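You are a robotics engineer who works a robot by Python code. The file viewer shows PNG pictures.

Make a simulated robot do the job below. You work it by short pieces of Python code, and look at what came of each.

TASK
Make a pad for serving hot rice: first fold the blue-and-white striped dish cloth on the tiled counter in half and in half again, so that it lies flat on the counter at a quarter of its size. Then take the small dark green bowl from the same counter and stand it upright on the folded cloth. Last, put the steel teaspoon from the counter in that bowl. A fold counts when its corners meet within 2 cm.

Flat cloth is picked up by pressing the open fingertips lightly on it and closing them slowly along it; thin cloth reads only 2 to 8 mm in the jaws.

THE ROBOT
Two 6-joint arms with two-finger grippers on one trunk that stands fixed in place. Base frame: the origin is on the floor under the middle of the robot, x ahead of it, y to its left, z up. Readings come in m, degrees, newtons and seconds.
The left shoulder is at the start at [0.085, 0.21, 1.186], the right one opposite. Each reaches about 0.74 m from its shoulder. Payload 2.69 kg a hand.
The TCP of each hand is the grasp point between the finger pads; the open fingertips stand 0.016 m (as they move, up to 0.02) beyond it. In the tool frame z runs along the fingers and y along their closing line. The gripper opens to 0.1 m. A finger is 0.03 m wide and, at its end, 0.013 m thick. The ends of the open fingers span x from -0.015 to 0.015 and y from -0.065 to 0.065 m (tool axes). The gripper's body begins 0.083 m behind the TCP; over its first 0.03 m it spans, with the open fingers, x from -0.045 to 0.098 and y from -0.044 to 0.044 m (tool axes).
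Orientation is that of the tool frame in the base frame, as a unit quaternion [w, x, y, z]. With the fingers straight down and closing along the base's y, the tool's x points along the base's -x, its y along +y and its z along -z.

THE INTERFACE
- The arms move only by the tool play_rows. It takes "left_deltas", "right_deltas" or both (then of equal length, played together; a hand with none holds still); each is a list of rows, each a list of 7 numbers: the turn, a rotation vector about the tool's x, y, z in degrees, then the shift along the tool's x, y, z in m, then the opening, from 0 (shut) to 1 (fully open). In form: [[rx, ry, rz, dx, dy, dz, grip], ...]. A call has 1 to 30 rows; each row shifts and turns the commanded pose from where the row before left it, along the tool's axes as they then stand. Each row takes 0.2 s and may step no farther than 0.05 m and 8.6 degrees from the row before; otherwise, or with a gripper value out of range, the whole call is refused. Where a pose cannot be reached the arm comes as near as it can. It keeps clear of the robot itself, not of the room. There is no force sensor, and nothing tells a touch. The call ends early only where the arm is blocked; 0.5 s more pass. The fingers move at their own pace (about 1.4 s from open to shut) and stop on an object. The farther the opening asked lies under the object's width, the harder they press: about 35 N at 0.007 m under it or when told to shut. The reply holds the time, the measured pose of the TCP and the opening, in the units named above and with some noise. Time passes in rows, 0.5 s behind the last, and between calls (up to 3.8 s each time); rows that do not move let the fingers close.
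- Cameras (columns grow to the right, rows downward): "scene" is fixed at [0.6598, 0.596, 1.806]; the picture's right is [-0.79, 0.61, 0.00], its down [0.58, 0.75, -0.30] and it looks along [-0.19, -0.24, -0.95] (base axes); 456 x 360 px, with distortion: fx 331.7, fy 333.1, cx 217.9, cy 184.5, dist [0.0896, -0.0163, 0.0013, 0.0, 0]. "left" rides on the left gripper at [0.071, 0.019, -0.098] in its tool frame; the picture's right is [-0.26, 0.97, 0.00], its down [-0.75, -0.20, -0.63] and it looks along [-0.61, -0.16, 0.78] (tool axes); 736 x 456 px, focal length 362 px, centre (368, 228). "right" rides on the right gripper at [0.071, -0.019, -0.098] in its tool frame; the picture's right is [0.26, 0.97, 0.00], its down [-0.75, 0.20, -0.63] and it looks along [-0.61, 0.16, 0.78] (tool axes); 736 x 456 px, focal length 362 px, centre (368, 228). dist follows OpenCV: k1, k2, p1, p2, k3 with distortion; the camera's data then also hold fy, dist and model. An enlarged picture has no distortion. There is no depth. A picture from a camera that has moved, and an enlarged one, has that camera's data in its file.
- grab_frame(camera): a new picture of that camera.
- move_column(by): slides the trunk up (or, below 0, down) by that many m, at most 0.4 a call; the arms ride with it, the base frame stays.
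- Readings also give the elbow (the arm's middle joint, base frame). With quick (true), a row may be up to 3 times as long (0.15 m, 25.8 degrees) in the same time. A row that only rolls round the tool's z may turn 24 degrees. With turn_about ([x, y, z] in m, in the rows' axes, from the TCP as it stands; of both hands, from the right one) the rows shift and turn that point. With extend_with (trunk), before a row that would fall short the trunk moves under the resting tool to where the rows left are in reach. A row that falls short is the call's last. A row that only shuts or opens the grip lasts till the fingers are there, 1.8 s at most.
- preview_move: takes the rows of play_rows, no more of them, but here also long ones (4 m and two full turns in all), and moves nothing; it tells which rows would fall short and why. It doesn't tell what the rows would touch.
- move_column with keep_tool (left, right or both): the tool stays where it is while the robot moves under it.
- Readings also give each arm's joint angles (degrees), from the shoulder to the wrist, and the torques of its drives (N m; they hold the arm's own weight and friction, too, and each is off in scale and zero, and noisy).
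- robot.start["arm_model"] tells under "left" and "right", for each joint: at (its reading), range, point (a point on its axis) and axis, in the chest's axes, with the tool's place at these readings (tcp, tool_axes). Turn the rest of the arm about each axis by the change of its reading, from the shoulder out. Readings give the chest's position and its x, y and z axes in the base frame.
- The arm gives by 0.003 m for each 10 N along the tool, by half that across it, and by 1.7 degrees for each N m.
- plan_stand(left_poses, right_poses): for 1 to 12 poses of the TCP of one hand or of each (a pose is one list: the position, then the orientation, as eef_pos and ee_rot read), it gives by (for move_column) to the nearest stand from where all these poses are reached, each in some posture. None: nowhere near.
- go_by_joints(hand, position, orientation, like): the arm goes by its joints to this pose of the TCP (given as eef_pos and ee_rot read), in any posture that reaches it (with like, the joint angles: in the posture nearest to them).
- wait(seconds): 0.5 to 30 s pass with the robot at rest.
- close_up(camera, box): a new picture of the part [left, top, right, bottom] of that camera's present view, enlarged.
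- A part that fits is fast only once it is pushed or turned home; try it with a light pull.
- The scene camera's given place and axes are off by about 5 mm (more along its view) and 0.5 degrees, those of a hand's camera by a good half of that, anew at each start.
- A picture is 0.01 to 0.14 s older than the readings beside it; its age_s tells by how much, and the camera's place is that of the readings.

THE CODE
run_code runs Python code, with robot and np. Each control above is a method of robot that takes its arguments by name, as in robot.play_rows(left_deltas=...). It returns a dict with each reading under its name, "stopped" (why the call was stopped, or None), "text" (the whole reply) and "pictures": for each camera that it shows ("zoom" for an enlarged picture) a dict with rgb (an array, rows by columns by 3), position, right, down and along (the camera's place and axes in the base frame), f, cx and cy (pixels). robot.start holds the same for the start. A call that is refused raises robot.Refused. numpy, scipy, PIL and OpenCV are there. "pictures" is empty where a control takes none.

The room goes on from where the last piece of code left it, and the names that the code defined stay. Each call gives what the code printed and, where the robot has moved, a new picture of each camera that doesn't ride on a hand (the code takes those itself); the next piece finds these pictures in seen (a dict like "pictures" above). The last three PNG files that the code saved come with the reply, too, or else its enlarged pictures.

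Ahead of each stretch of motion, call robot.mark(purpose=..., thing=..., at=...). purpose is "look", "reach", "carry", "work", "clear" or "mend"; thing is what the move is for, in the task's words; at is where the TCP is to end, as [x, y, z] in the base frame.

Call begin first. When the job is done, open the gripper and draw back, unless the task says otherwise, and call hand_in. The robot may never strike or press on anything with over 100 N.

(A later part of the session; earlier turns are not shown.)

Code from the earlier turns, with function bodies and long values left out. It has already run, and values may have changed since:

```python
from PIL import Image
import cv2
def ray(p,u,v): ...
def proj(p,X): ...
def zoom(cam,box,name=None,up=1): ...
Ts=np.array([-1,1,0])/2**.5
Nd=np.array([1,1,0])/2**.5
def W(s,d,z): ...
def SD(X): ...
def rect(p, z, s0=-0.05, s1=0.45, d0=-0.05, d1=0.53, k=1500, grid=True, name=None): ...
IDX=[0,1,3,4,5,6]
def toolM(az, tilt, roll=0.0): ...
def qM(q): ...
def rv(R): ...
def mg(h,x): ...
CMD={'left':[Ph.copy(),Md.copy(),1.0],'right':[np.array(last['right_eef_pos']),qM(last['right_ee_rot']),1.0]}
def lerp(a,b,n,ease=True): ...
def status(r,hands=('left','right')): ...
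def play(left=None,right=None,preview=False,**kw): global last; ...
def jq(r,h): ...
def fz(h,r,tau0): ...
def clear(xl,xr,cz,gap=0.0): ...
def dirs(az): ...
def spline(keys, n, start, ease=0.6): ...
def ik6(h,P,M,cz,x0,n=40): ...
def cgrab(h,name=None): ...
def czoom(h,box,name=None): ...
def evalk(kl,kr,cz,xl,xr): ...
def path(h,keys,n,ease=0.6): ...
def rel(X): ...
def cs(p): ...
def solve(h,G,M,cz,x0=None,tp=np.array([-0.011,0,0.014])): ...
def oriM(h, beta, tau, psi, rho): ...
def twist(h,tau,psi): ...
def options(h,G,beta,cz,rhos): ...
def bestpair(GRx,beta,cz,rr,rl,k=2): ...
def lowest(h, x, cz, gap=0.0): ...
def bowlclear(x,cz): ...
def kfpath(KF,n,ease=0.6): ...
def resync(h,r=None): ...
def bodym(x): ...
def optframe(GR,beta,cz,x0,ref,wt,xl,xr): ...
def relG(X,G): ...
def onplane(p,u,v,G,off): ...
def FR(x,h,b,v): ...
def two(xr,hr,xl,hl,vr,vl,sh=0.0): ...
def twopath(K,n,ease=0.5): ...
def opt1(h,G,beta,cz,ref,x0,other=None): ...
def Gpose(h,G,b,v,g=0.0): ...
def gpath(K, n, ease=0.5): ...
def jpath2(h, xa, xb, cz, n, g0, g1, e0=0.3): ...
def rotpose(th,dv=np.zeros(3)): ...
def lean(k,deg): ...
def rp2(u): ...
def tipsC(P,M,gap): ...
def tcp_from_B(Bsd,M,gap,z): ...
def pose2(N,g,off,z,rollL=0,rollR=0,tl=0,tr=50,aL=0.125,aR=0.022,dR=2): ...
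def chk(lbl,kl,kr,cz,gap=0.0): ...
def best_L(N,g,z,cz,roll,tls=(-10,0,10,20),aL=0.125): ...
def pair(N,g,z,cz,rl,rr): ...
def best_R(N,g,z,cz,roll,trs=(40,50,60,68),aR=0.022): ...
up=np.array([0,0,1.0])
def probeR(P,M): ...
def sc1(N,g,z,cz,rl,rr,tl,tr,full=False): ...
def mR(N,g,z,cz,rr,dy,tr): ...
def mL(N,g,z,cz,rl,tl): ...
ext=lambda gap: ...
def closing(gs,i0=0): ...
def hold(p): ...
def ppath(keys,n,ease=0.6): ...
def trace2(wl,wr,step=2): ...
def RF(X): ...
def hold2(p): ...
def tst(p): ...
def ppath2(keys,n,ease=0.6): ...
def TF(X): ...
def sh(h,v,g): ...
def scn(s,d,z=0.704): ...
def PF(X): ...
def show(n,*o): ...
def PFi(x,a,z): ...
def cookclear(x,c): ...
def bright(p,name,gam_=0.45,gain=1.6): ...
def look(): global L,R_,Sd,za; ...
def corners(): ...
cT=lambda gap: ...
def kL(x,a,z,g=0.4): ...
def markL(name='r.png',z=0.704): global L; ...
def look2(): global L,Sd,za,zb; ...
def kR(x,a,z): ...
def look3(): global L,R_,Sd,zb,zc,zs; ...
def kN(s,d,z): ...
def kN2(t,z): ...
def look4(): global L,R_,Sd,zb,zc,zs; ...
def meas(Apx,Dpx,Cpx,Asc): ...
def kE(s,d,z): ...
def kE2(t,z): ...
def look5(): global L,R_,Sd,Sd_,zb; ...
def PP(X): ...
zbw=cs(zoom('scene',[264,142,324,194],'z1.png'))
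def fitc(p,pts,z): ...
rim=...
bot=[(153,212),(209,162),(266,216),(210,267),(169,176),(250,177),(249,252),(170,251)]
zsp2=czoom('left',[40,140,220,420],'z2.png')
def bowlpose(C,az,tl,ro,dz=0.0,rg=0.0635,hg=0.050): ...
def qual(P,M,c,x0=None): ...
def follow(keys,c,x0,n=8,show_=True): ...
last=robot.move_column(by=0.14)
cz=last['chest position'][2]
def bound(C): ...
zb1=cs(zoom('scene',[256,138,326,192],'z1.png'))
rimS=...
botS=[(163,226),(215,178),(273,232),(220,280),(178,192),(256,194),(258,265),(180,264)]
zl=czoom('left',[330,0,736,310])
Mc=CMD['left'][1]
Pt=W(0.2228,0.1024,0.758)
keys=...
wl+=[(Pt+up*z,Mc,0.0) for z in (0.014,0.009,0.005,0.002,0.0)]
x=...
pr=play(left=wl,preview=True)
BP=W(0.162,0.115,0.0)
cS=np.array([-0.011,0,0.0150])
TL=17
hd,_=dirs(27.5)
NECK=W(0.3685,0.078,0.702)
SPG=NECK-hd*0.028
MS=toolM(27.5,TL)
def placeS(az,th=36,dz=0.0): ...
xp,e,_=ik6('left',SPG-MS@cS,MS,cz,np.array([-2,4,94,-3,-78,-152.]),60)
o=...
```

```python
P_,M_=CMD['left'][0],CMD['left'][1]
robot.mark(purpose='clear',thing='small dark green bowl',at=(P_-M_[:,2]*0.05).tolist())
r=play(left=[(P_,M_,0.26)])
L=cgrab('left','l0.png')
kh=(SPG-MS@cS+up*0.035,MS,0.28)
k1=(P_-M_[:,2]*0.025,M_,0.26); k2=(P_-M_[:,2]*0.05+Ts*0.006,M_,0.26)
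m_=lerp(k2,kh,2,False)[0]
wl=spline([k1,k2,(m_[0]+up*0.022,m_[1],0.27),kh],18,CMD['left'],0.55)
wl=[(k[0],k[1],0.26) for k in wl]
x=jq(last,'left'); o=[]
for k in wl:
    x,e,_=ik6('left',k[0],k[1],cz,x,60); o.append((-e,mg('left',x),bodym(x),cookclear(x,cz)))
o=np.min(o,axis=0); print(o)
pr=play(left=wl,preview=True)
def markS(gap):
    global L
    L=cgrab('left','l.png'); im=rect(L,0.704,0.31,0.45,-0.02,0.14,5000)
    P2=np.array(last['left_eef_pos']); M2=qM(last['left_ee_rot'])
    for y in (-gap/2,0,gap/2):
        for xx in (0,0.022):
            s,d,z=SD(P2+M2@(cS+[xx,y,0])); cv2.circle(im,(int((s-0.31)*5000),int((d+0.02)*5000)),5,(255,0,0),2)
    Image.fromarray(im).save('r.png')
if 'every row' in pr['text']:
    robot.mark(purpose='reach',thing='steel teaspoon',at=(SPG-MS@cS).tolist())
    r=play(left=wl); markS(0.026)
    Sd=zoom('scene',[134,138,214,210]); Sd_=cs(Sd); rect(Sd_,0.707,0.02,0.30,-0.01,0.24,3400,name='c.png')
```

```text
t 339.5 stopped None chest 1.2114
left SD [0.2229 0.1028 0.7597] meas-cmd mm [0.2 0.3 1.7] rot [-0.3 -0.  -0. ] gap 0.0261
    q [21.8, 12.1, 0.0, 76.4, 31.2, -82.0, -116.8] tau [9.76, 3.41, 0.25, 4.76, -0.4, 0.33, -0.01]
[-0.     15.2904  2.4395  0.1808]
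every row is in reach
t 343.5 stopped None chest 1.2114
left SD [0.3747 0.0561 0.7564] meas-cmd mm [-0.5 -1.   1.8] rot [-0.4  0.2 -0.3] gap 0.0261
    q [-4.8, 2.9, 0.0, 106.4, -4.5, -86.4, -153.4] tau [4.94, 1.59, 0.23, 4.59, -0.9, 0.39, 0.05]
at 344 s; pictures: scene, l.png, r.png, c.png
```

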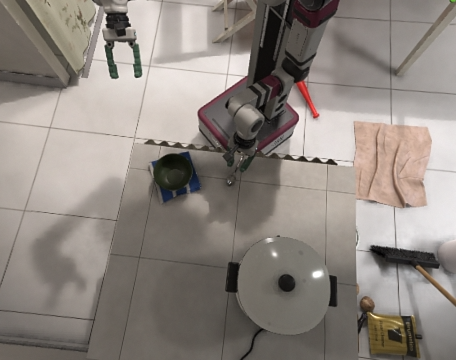

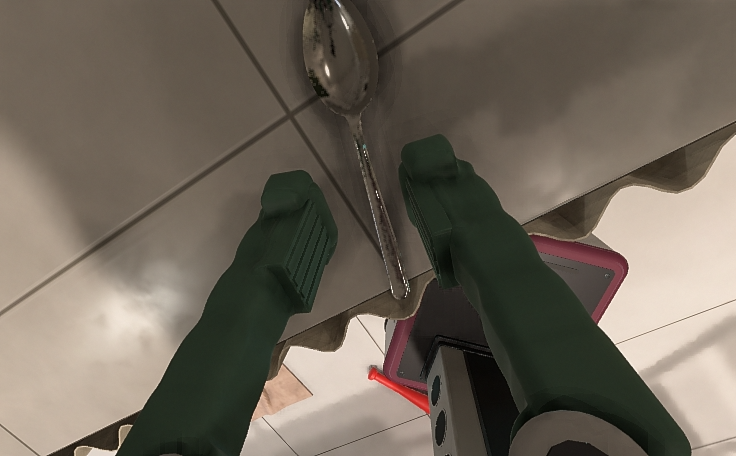

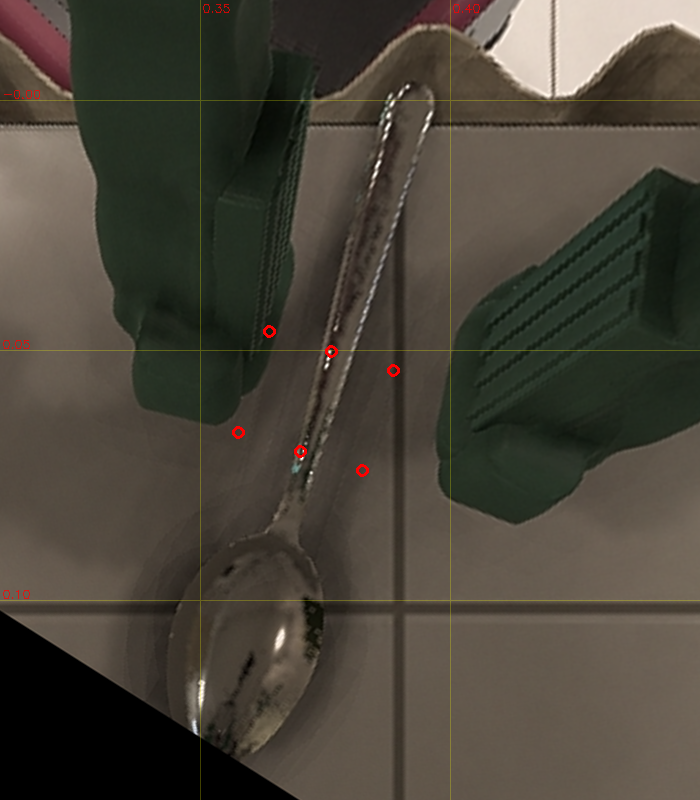

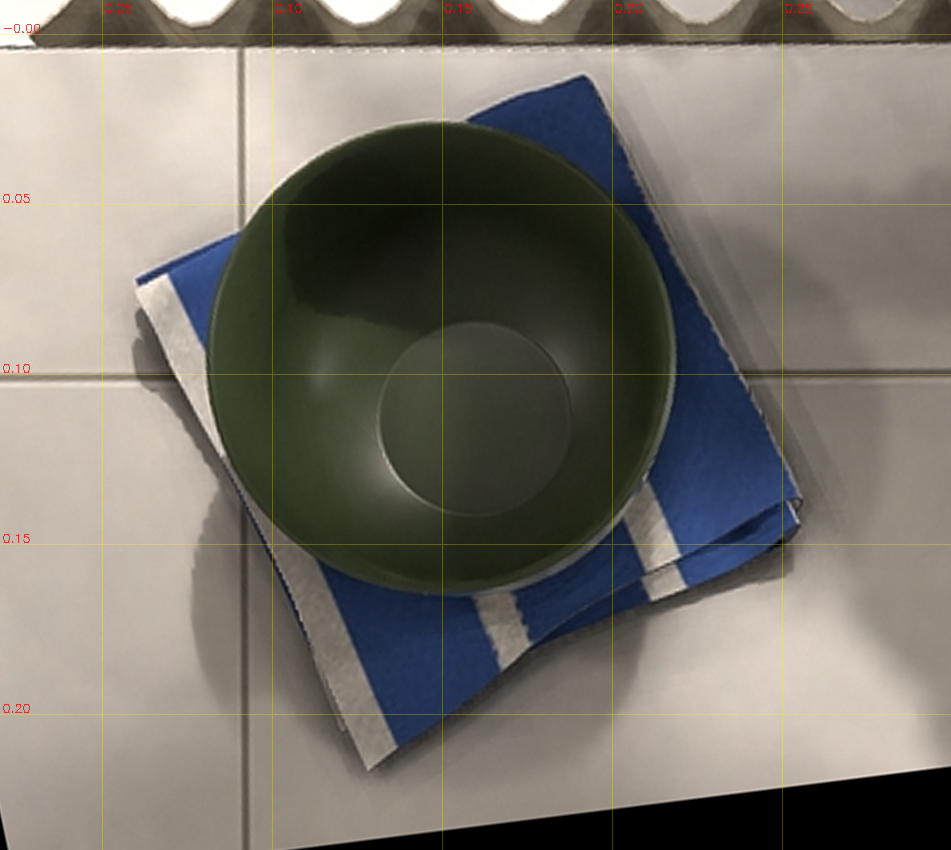

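```python
resync('left'); tau0=np.array(last['left_joint torques'])[IDX]
Gs=W(0.3757,0.0548,0.702); Ps=Gs-MS@cS; Ps[2]=0.7210
wl=lerp(tuple(CMD['left']),(Ps,MS,0.26),6,'out'); wl=[(k[0],k[1],0.26) for k in wl]
pr=play(left=wl,preview=True)
if 'every row' in pr['text']:
    r=play(left=wl); print('fz',fz('left',r,tau0)); markS(0.026)
```

```text
every row is in reach
t 345.1 stopped None chest 1.2115
left SD [0.375  0.0614 0.7213] meas-cmd mm [-0.3  1.4  0.3] rot [ 0.1  0.1 -0.1] gap 0.0261
    q [-4.1, 3.2, 0.0, 97.2, -4.6, -78.2, -152.5] tau [4.29, 1.24, 0.25, 4.26, -0.67, 0.23, 0.01]
fz 1.8691021564429788
at 345 s; pictures: scene, l.png, r.png
```

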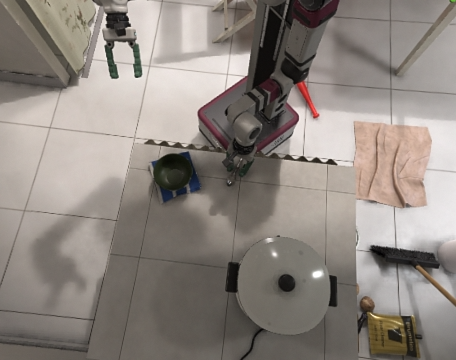

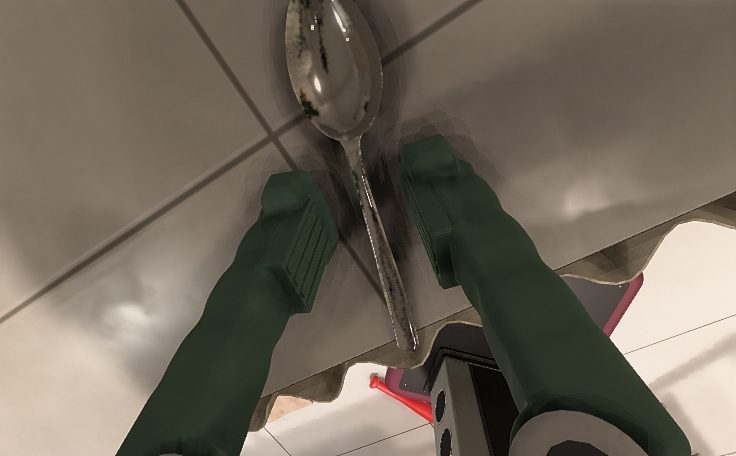

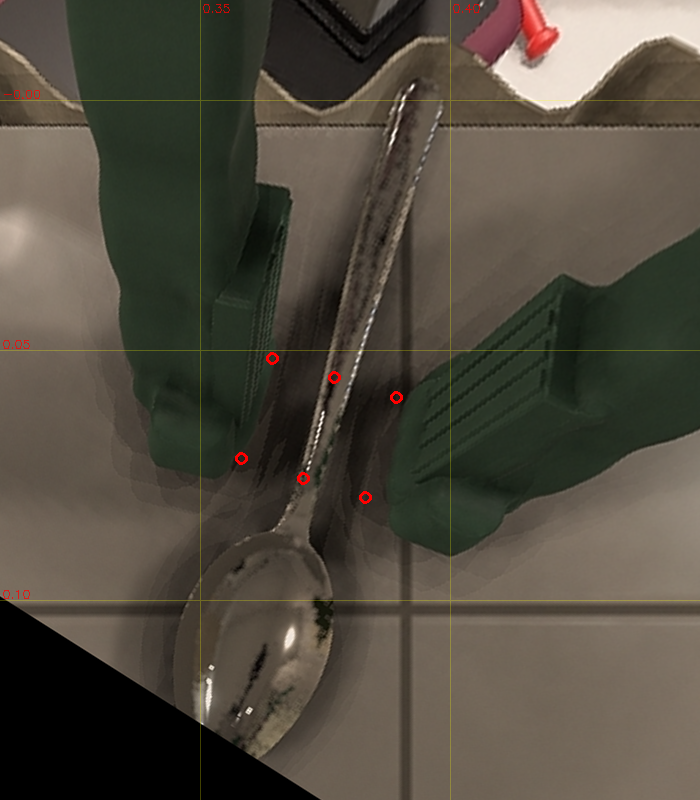

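```python
r=play(left=[(Ps-up*0.0008,MS,0.13),(Ps-up*0.0018,MS,0.0),(Ps-up*0.0019,MS,0.0)])
L0=cgrab('left','l0.png')
robot.mark(purpose='carry',thing='steel teaspoon',at=placeS(110)[0].tolist())
wl=lerp(tuple(CMD['left']),(Ps+up*0.03+Nd*0.008,MS,0.0),4,True)
r=play(left=wl); L=cgrab('left','l.png'); zs=cs(zoom('scene',[206,140,262,196],'z3.png'))
```

```text
t 346.3 stopped None chest 1.2111
left SD [0.3755 0.0607 0.7192] meas-cmd mm [-1.1  1.2  0.1] rot [ 0.2  0.1 -0.2] gap 0.0062
    q [-4.1, 3.2, 0.0, 96.7, -4.7, -77.6, -152.5] tau [4.05, 0.42, 0.36, 3.1, -0.57, 0.22, -0.01]
t 347.6 stopped None chest 1.211
left SD [0.3739 0.0694 0.7498] meas-cmd mm [ 0.5  0.6 -1.2] rot [ 0.1 -0.  -0.1] gap 0.0061
    q [-3.0, 5.1, 0.0, 103.1, -2.9, -85.1, -152.4] tau [5.73, 1.98, 0.21, 4.29, -0.82, 0.23, 0.04]
at 348 s; pictures: scene, l0.png, l.png, z3.png
```

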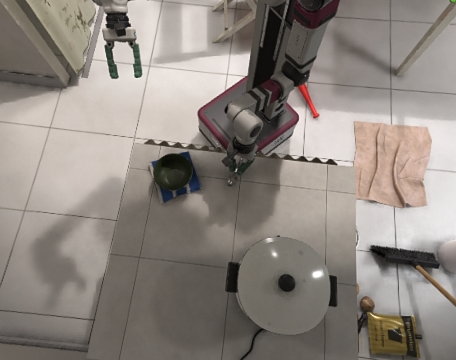

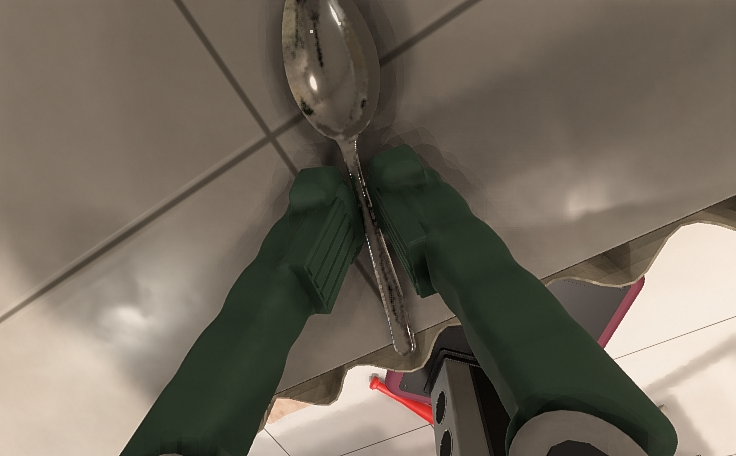

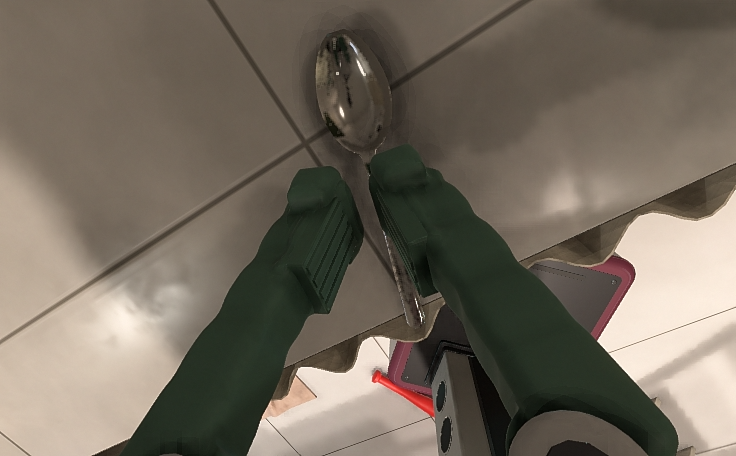

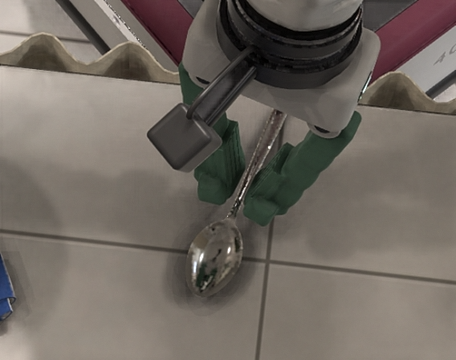

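```python
r=robot.wait(seconds=0.5); last=r; status(r,['left']); print(r['text'][:600])
L=cgrab('left'); zl=czoom('left',[270,100,470,350]); bright(zl,'z1.png',0.55,2.0)
a_=L0['rgb'][130:330,290:450]; Image.fromarray(cv2.resize((np.clip(a_/255*2.0,0,1)**0.55*255).astype(np.uint8),None,fx=4,fy=4,interpolation=cv2.INTER_CUBIC)).save('z2.png')
```

```text
t 348.2 stopped None chest 1.211
left SD [0.3737 0.0692 0.7496] meas-cmd mm [ 0.5  0.3 -1.4] rot [ 0.1 -0.  -0.1] gap 0.0002
    q [-3.0, 5.0, 0.0, 103.0, -3.0, -85.1, -152.5] tau [5.12, 1.23, 0.36, 4.62, -0.92, 0.32, 0.02]
time_s: 348.2
left_eef_pos: [0.3707, 0.3232, 0.7496]
left_ee_rot: [-0.036, 0.96, 0.236, 0.143]
left_finger_gap: 0.0002
left_joint angles: [-3.0, 5.0, 0.0, 103.0, -3.0, -85.1, -152.5]
left_joint torques: [5.12, 1.23, 0.36, 4.62, -0.92, 0.32, 0.02]
left_elbow: [0.0837, 0.2371, 0.9242]
right_eef_pos: [0.493, -0.0818, 0.932]
right_ee_rot: [-0.198, 0.804, 0.417, 0.374]
right_finger_gap: 0.0504
right_joint angles: [19.8, 14.9, 0.0, 95.9, -128.3, 78.2, -42.7]
right_joint torques: [8.95, 0.6, -0.73, 4.77, 1.02, -0.65, 0.06]
right_elbow: [0.2019, -0.2761, 0.9593]
trunk travel left (down, up): [-0.769,
at 348 s; pictures: scene, z1.png, z2.png
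```

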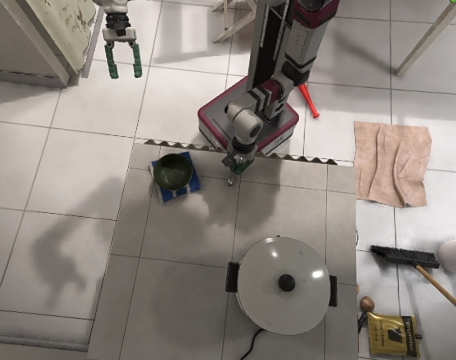

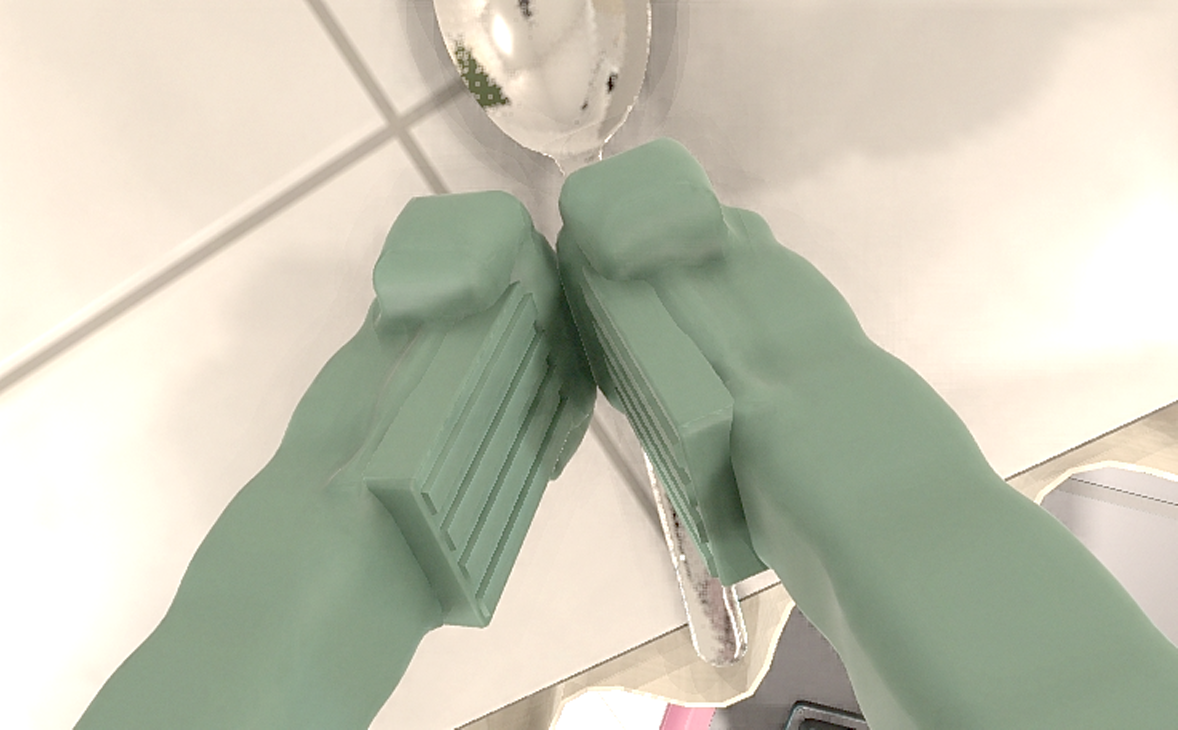

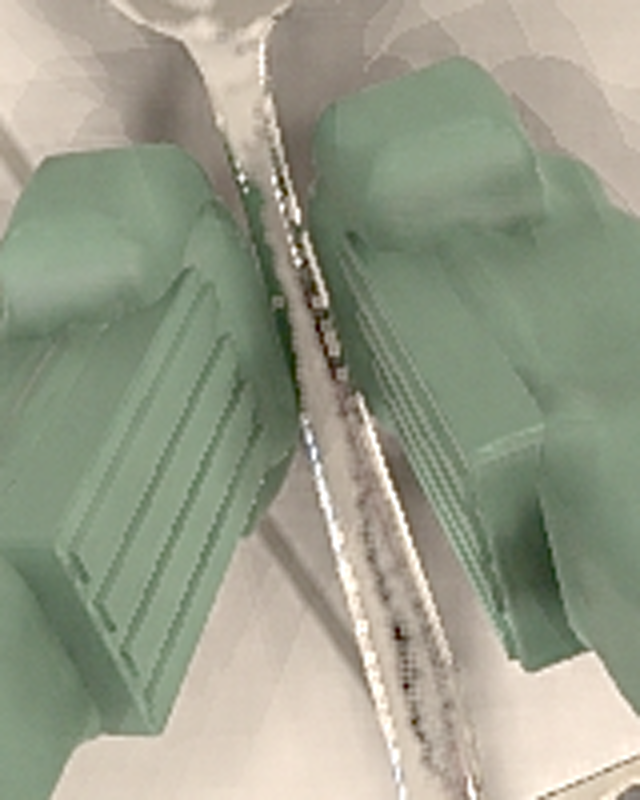

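```python
P2=np.array(last['left_eef_pos']); M2=qM(last['left_ee_rot'])
def ontool(p,u,v,P,M):
    o,d=ray(p,u,v); o=M.T@(o-P); d=M.T@d; return (o-d*o[1]/d[1]).round(4)
for uv in ((558,245),(575,315),(597,390)): print(ontool(zl,uv[0]/1.6,uv[1]/1.6,P2,M2))
zA=czoom('left',[360,240,470,350]); bright(zA,'z1.png',0.6,1.8)
zB=cs(zoom('scene',[214,150,254,192],'z3.png'))
Image.fromarray(cv2.resize((np.clip(zsp2['rgb'][200:456,60:360]/255*1.3,0,1)**0.7*255).astype(np.uint8),None,fx=3,fy=3,interpolation=cv2.INTER_CUBIC)).save('z2.png')
print(SD(zsp2['position']),SD(L0['position']),SD(L['position']))
```

```text
[0.0115 0.     0.0078]
[0.0042 0.     0.0043]
[-0.0057  0.      0.0025]
[0.3281 0.2044 0.8415] [0.3423 0.0946 0.8273] [0.343  0.103  0.8594]
at 348 s; pictures: z1.png, z3.png, z2.png
```

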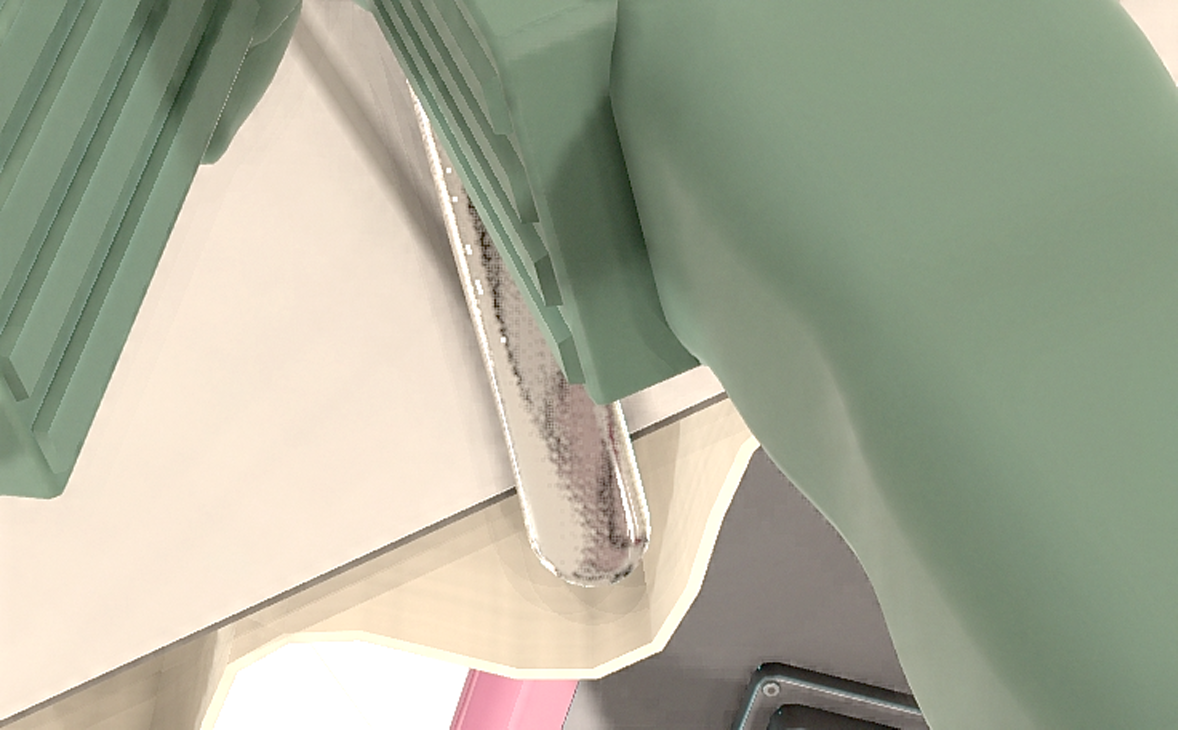

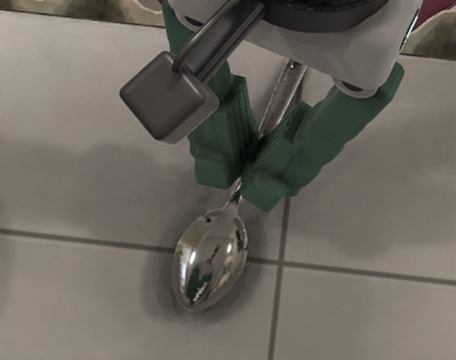

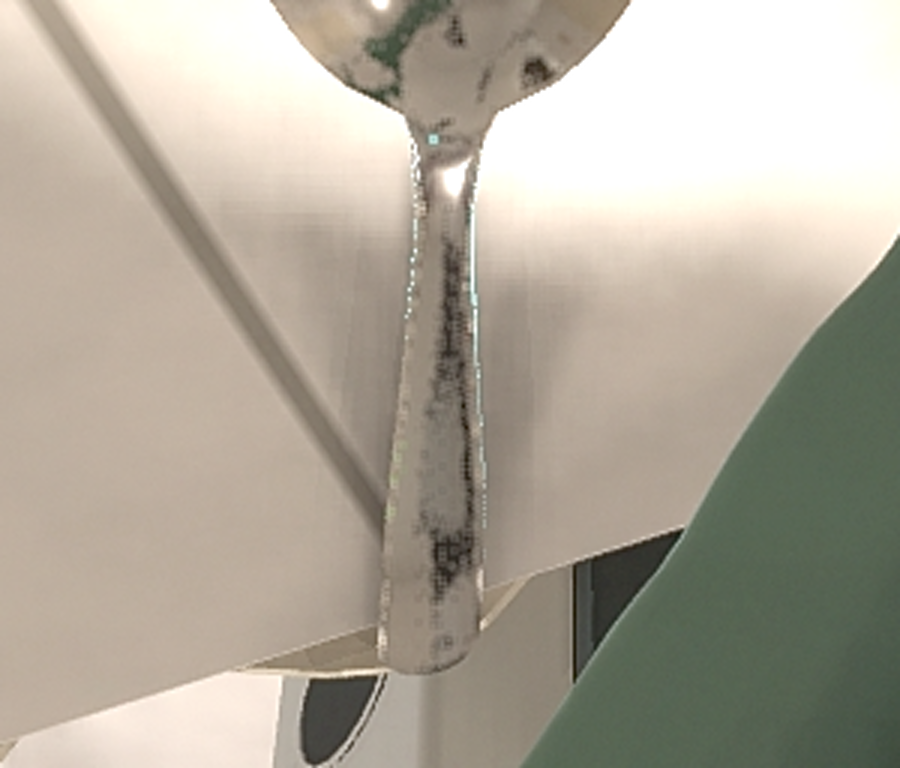

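```python
resync('left')
Gs=W(0.3748,0.0578,0.702); Ps=Gs-MS@cS; Ps[2]=0.7205
robot.mark(purpose='mend',thing='steel teaspoon',at=Ps.tolist())
wl=lerp(tuple(CMD['left']),(Ps+up*0.016,MS,0.22),3,True)+lerp((Ps+up*0.016,MS,0.22),(Ps,MS,0.22),4,'out'); wl=[(k[0],k[1],0.22) for k in wl]
r=play(left=wl); markS(0.022)
zl=czoom('left',[290,110,450,370]); bright(zl,'z1.png',0.55,2.0)
```

```text
t 349.9 stopped None chest 1.2111
left SD [0.3731 0.0641 0.7193] meas-cmd mm [ 0.2  0.4 -1.2] rot [-0.1 -0.1  0.4] gap 0.0221
    q [-3.6, 3.4, 0.0, 96.7, -4.4, -78.1, -152.9] tau [4.31, 0.48, 0.33, 4.56, -0.68, 0.14, -0.02]
at 350 s; pictures: scene, l.png, r.png, z1.png
```

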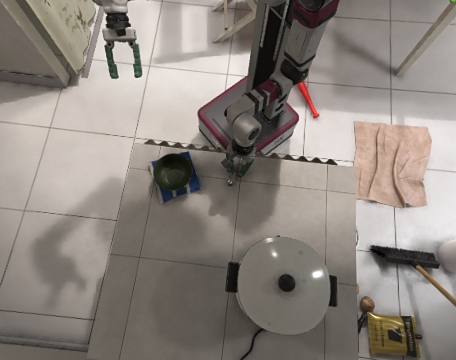

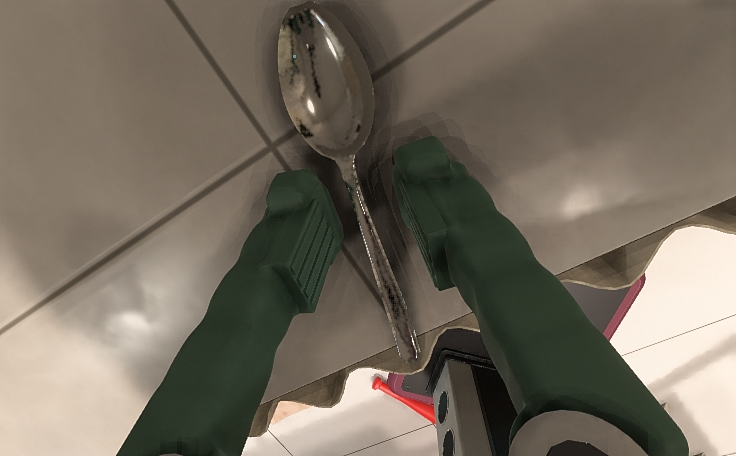

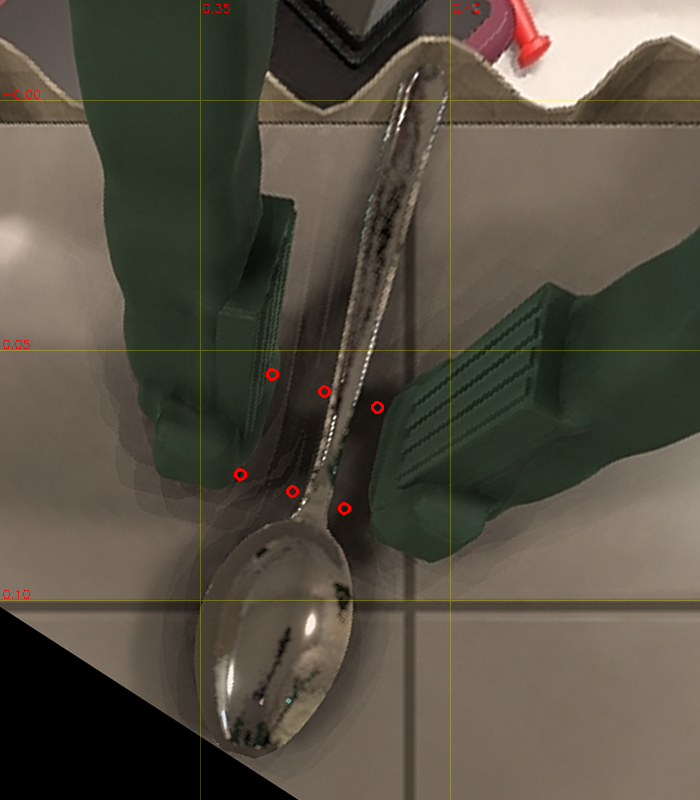

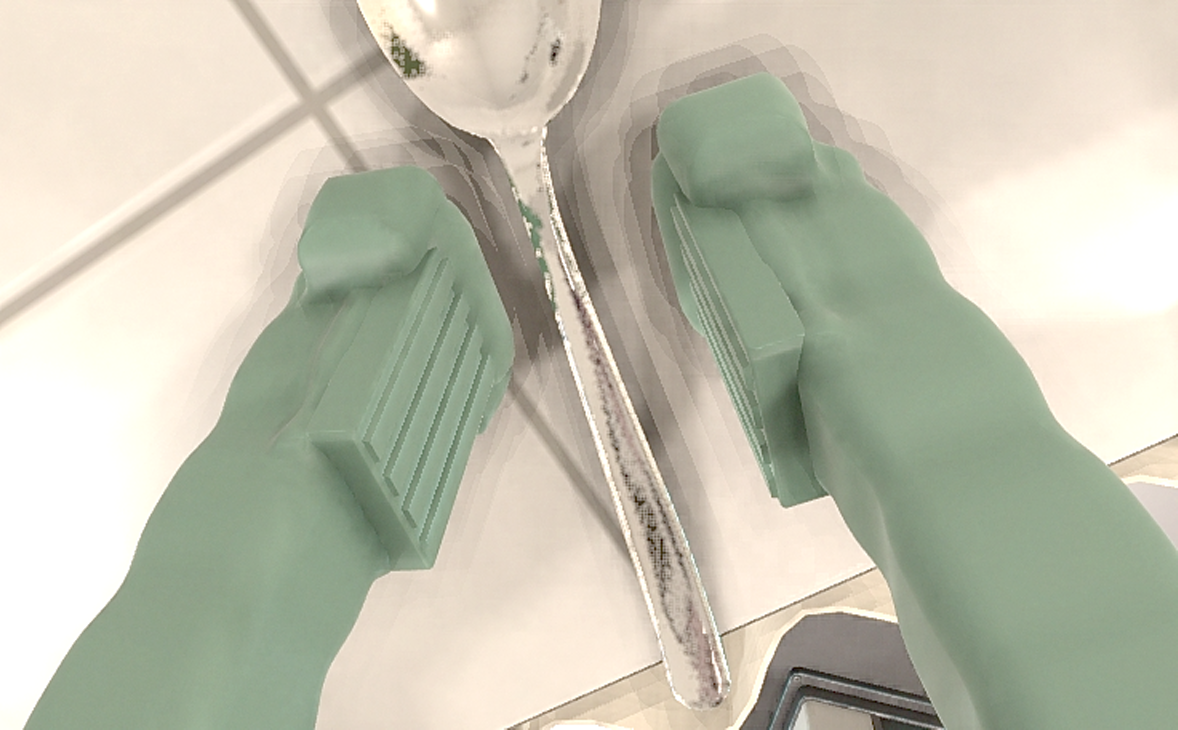

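```python
Ps=Ps+Ts*0.003-Nd*0.002
r=play(left=[(Ps,MS,0.22),(Ps,MS,0.0)]); g=[r['left_finger_gap']]
for i in range(3):
    r=robot.wait(seconds=0.6); last=r; g.append(r['left_finger_gap'])
print(g,r['time_s'])
zl=czoom('left',[290,110,450,370]); bright(zl,'z1.png',0.55,2.0); L0=cgrab('left')
```

```text
t 351.1 stopped None chest 1.211
left SD [0.3758 0.0604 0.7197] meas-cmd mm [-0.8 -1.  -0.8] rot [-0.1 -0.1  0.3] gap 0.0
    q [-4.3, 3.5, 0.0, 97.1, -4.2, -77.8, -153.0] tau [5.61, 1.01, 0.21, 4.65, -0.99, 0.31, 0.0]
[0.0, 0.0, 0.0, 0.0] 352.9
at 353 s; pictures: scene, z1.png
```

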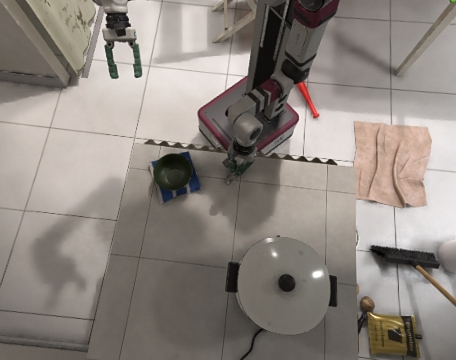

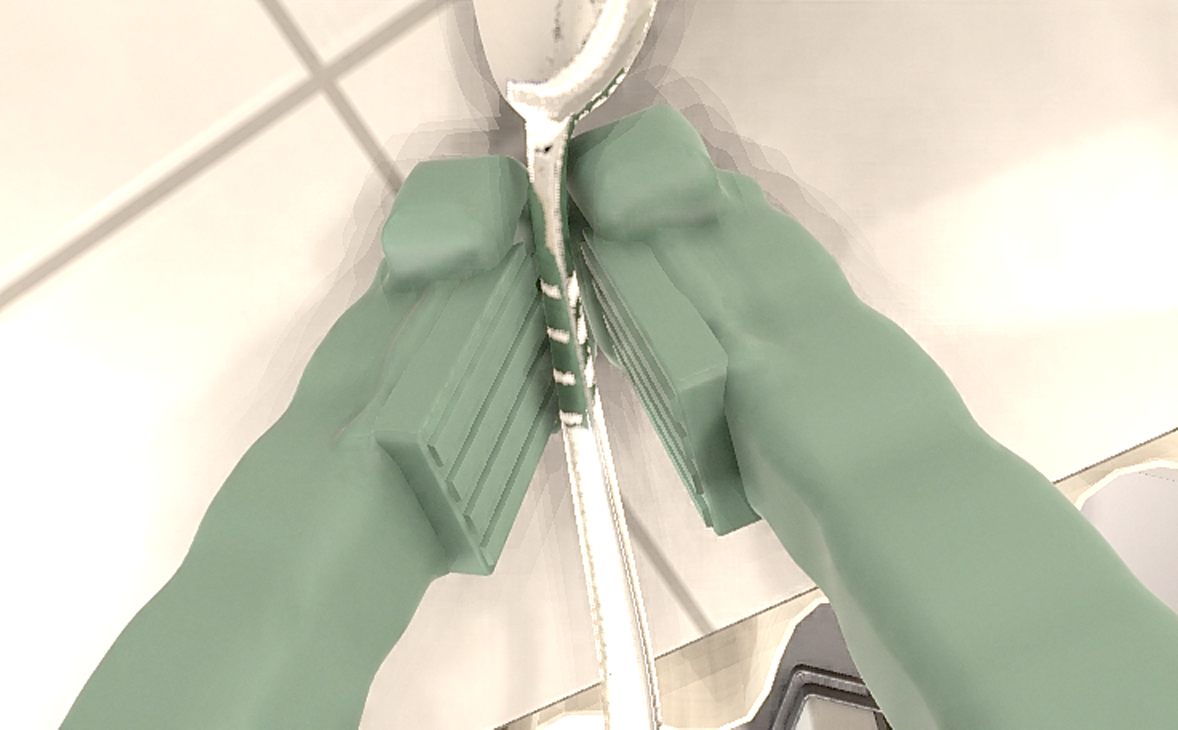

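```python
L=cgrab('left','l.png'); zB=cs(zoom('scene',[214,150,254,192],'z3.png')); zl=czoom('left',[300,0,440,170]); bright(zl,'z1.png',0.7,1.4)
```

```text
at 353 s; pictures: l.png, z3.png, z1.png
```

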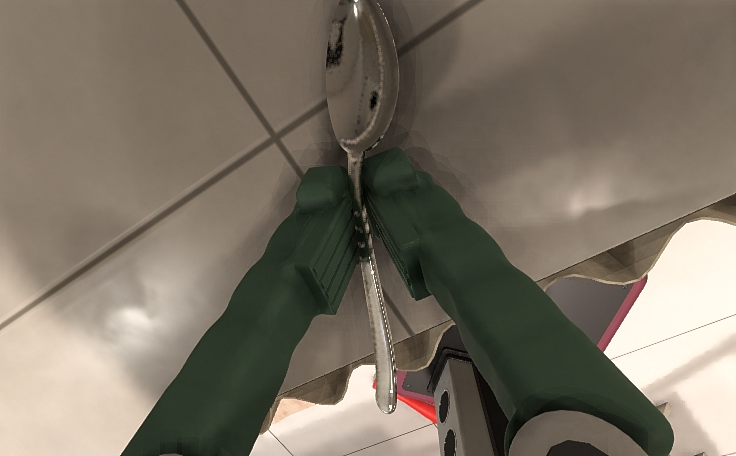

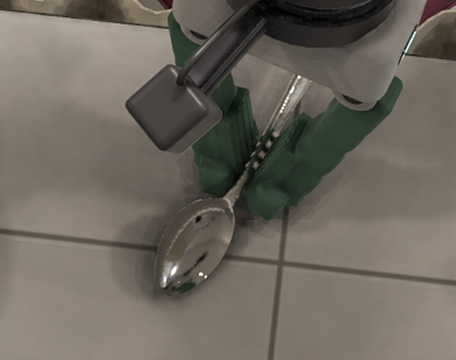

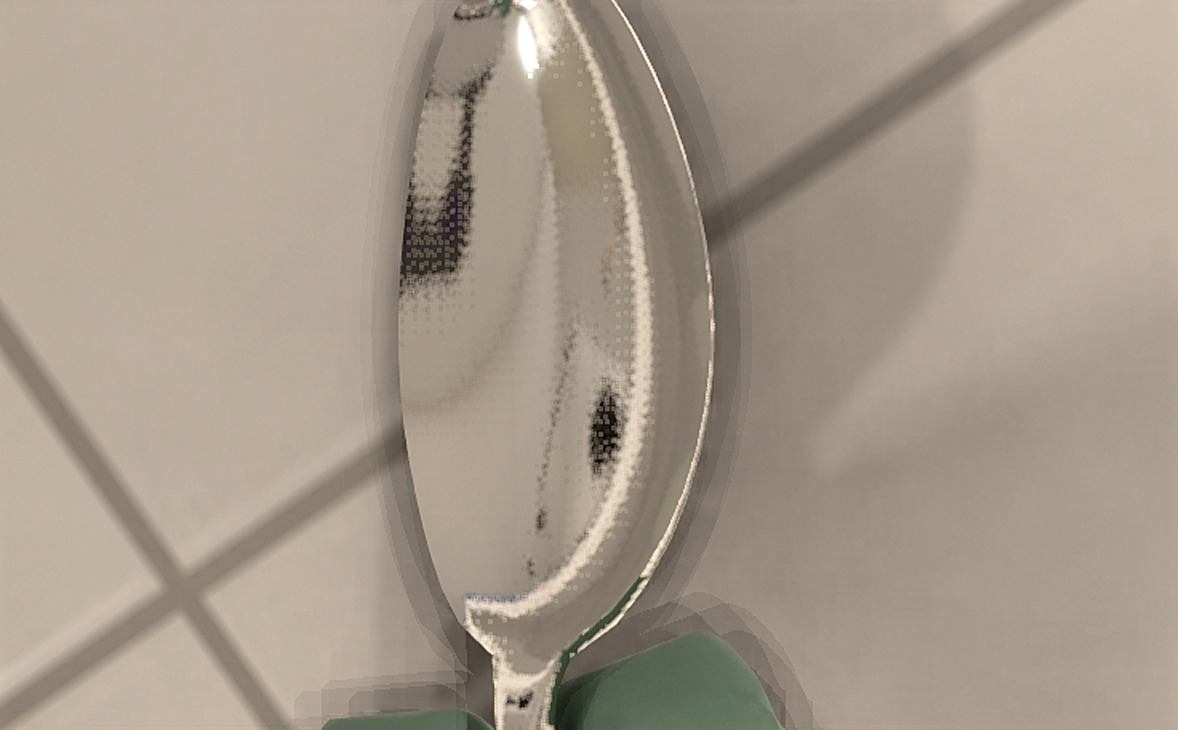

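```python
wl=[(Ps+up*0.0004,MS,0.06),(Ps+up*0.001,MS,0.12),(Ps+up*0.002,MS,0.2),(Ps+up*0.003,MS,0.3)]
r=play(left=wl); markS(0.03)
```

```text
t 354.8 stopped None chest 1.211
left SD [0.3759 0.0608 0.7231] meas-cmd mm [-0.6 -0.6 -0.4] rot [-0.1 -0.1  0.4] gap 0.0299
    q [-4.5, 3.5, 0.0, 98.1, -4.2, -78.6, -153.1] tau [5.03, 0.83, 0.32, 4.53, -0.91, 0.33, 0.02]
at 355 s; pictures: scene, l.png, r.png
```

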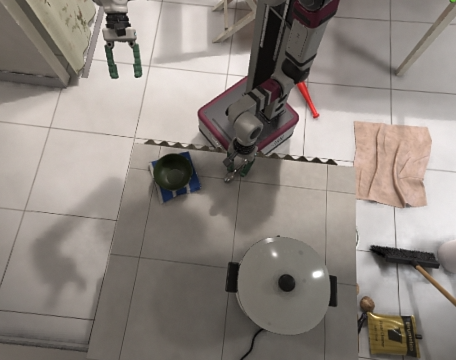

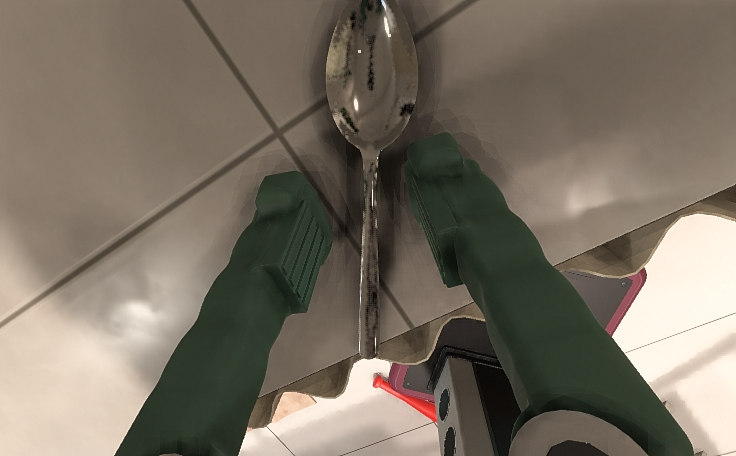

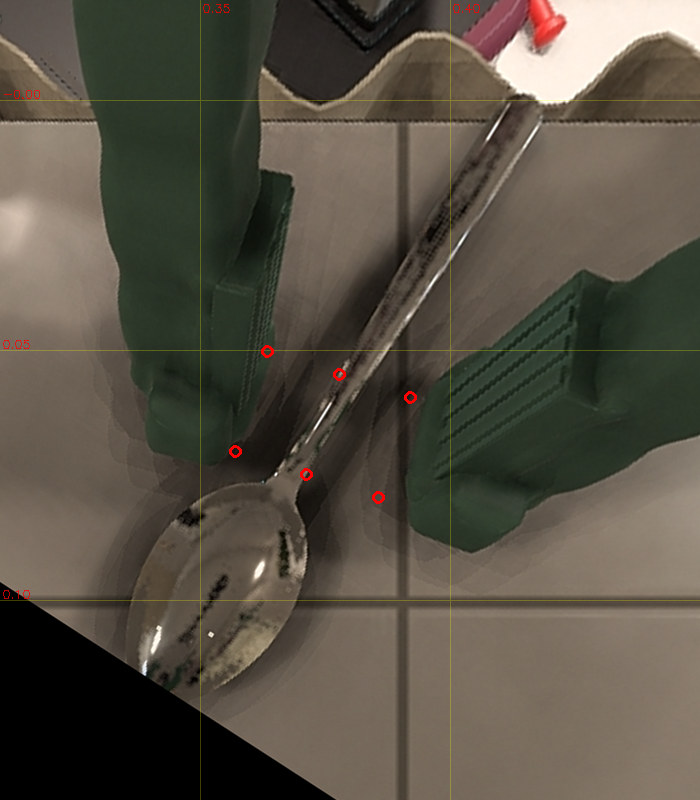

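```python
resync('left'); xl0=jq(last,'left')
Gs=W(0.3945,0.032,0.702)
for az in (13,16):
    for TL in (6,10,14):
        M=toolM(az,TL); x,e,_=ik6('left',Gs-M@cS,M,cz,xl0,60); x2,_,_=ik6('left',Gs-M@cS+up*0.05+dirs(az)[0]*0.02,M,cz,x,60)
        print(az,TL,x.round(0),round(bodym(x),1),x2.round(0),round(bodym(x2),1))
print(fitc(Sd_,[proj(Sd_,W(0.02+u/3400,-0.01+v/3400,0.707)) for u,v in [(208,355),(442,120),(677,358),(442,594),(277,190),(608,190),(608,524),(277,524)]],0.768))
```

```text
13 6 [  -3.    7.   99.    6.  -90. -167.] 7.1 [   1.   11.  106.    9. -101. -164.] 11.4
13 10 [  -6.    6.  101.    4.  -85. -168.] 5.1 [  -2.    9.  109.    7.  -97. -165.] 9.4
13 14 [  -8.    5.  103.    2.  -81. -168.] 3.1 [  -5.    8.  111.    5.  -93. -166.] 7.3
16 6 [  -3.    7.   98.    6.  -90. -164.] 7.0 [   1.   11.  106.    9. -101. -161.] 11.5
16 10 [  -6.    6.  101.    3.  -85. -165.] 4.8 [  -2.    9.  108.    7.  -97. -162.] 9.3
16 14 [  -8.    5.  102.    1.  -81. -165.] 2.6 [  -4.    8.  110.    4.  -93. -163.] 7.0
(array([0.1616, 0.1159]), np.float64(0.0654), np.float64(0.0004))
at 355 s; pictures: none, as the robot has not moved
```

```python
TL=12; MS=toolM(14,TL); Ps=Gs-MS@cS; Ps[2]=0.7192
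robot.mark(purpose='mend',thing='steel teaspoon',at=Ps.tolist())
m_=lerp(tuple(CMD['left']),(Ps,MS,0.3),2,False)[0]
wl=spline([(m_[0]+up*0.004,m_[1],0.3),(Ps+up*0.003,MS,0.3),(Ps,MS,0.3)],7,CMD['left'],0.6); wl=[(k[0],k[1],0.3) for k in wl]
pr=play(left=wl,preview=True)
if 'every row' in pr['text']:
    r=play(left=wl); markS(0.03)
```

```text
every row is in reach
t 356.5 stopped None chest 1.2111
left SD [0.3921 0.0402 0.7205] meas-cmd mm [0.1 2.3 1.3] rot [ 0.1 -0.1 -0.4] gap 0.0299
    q [-7.1, 5.7, 0.0, 102.1, 3.0, -83.6, -166.4] tau [2.97, 2.06, 0.35, 3.31, -0.78, 0.09, 0.06]
at 357 s; pictures: scene, l.png, r.png
```

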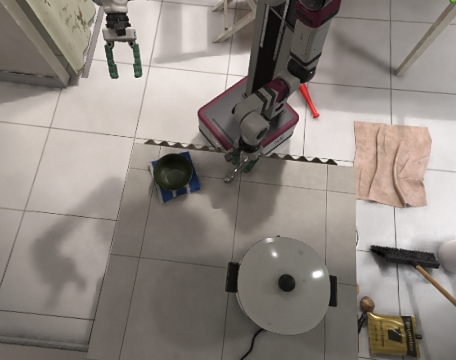

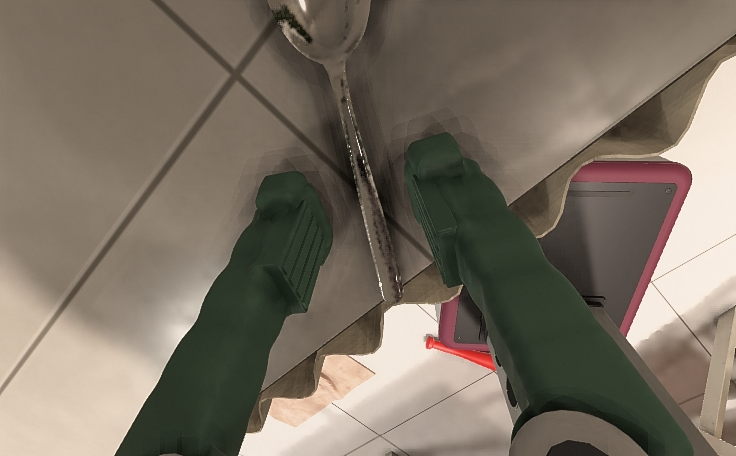

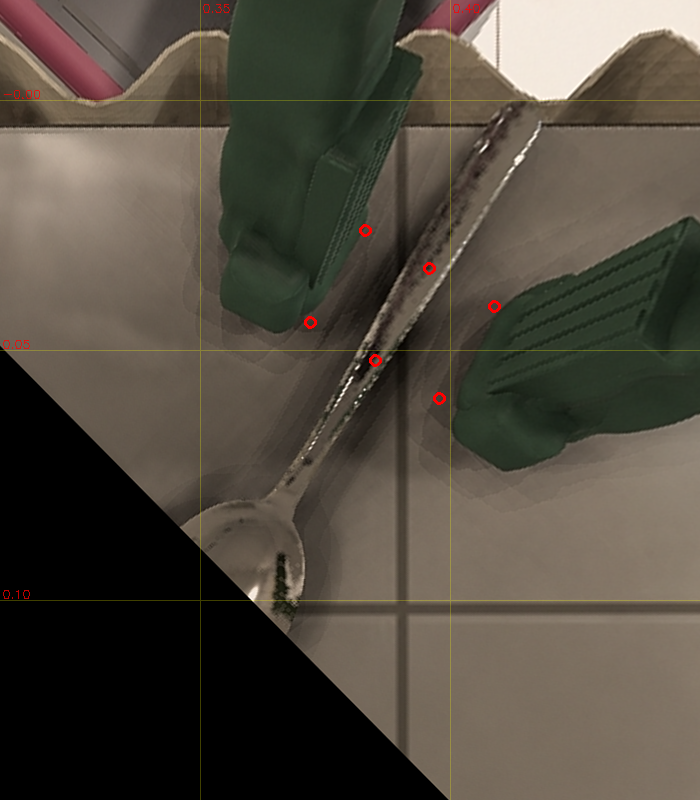

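```python
Ps=Ps-dirs(14)[1]*0.001-up*0.0006
r=play(left=[(Ps,MS,0.3),(Ps,MS,0.045)]); g=[r['left_finger_gap']]
for i in range(2):
    r=robot.wait(seconds=1.0); last=r; g.append(r['left_finger_gap'])
print(g,r['time_s'])
zl=czoom('left',[290,90,450,330]); bright(zl,'z1.png',0.6,1.7); L0=cgrab('left','l0.png')
```

```text
t 357.6 stopped None chest 1.211
left SD [0.3904 0.0398 0.7204] meas-cmd mm [0.8 1.7 1.8] rot [ 0.1  0.  -0.4] gap 0.0062
    q [-7.1, 5.3, 0.0, 101.9, 2.6, -83.4, -166.5] tau [4.03, 2.07, 0.26, 4.56, -0.76, 0.24, 0.03]
[0.0062, 0.0059, 0.0059] 359.6
at 360 s; pictures: scene, z1.png, l0.png
```

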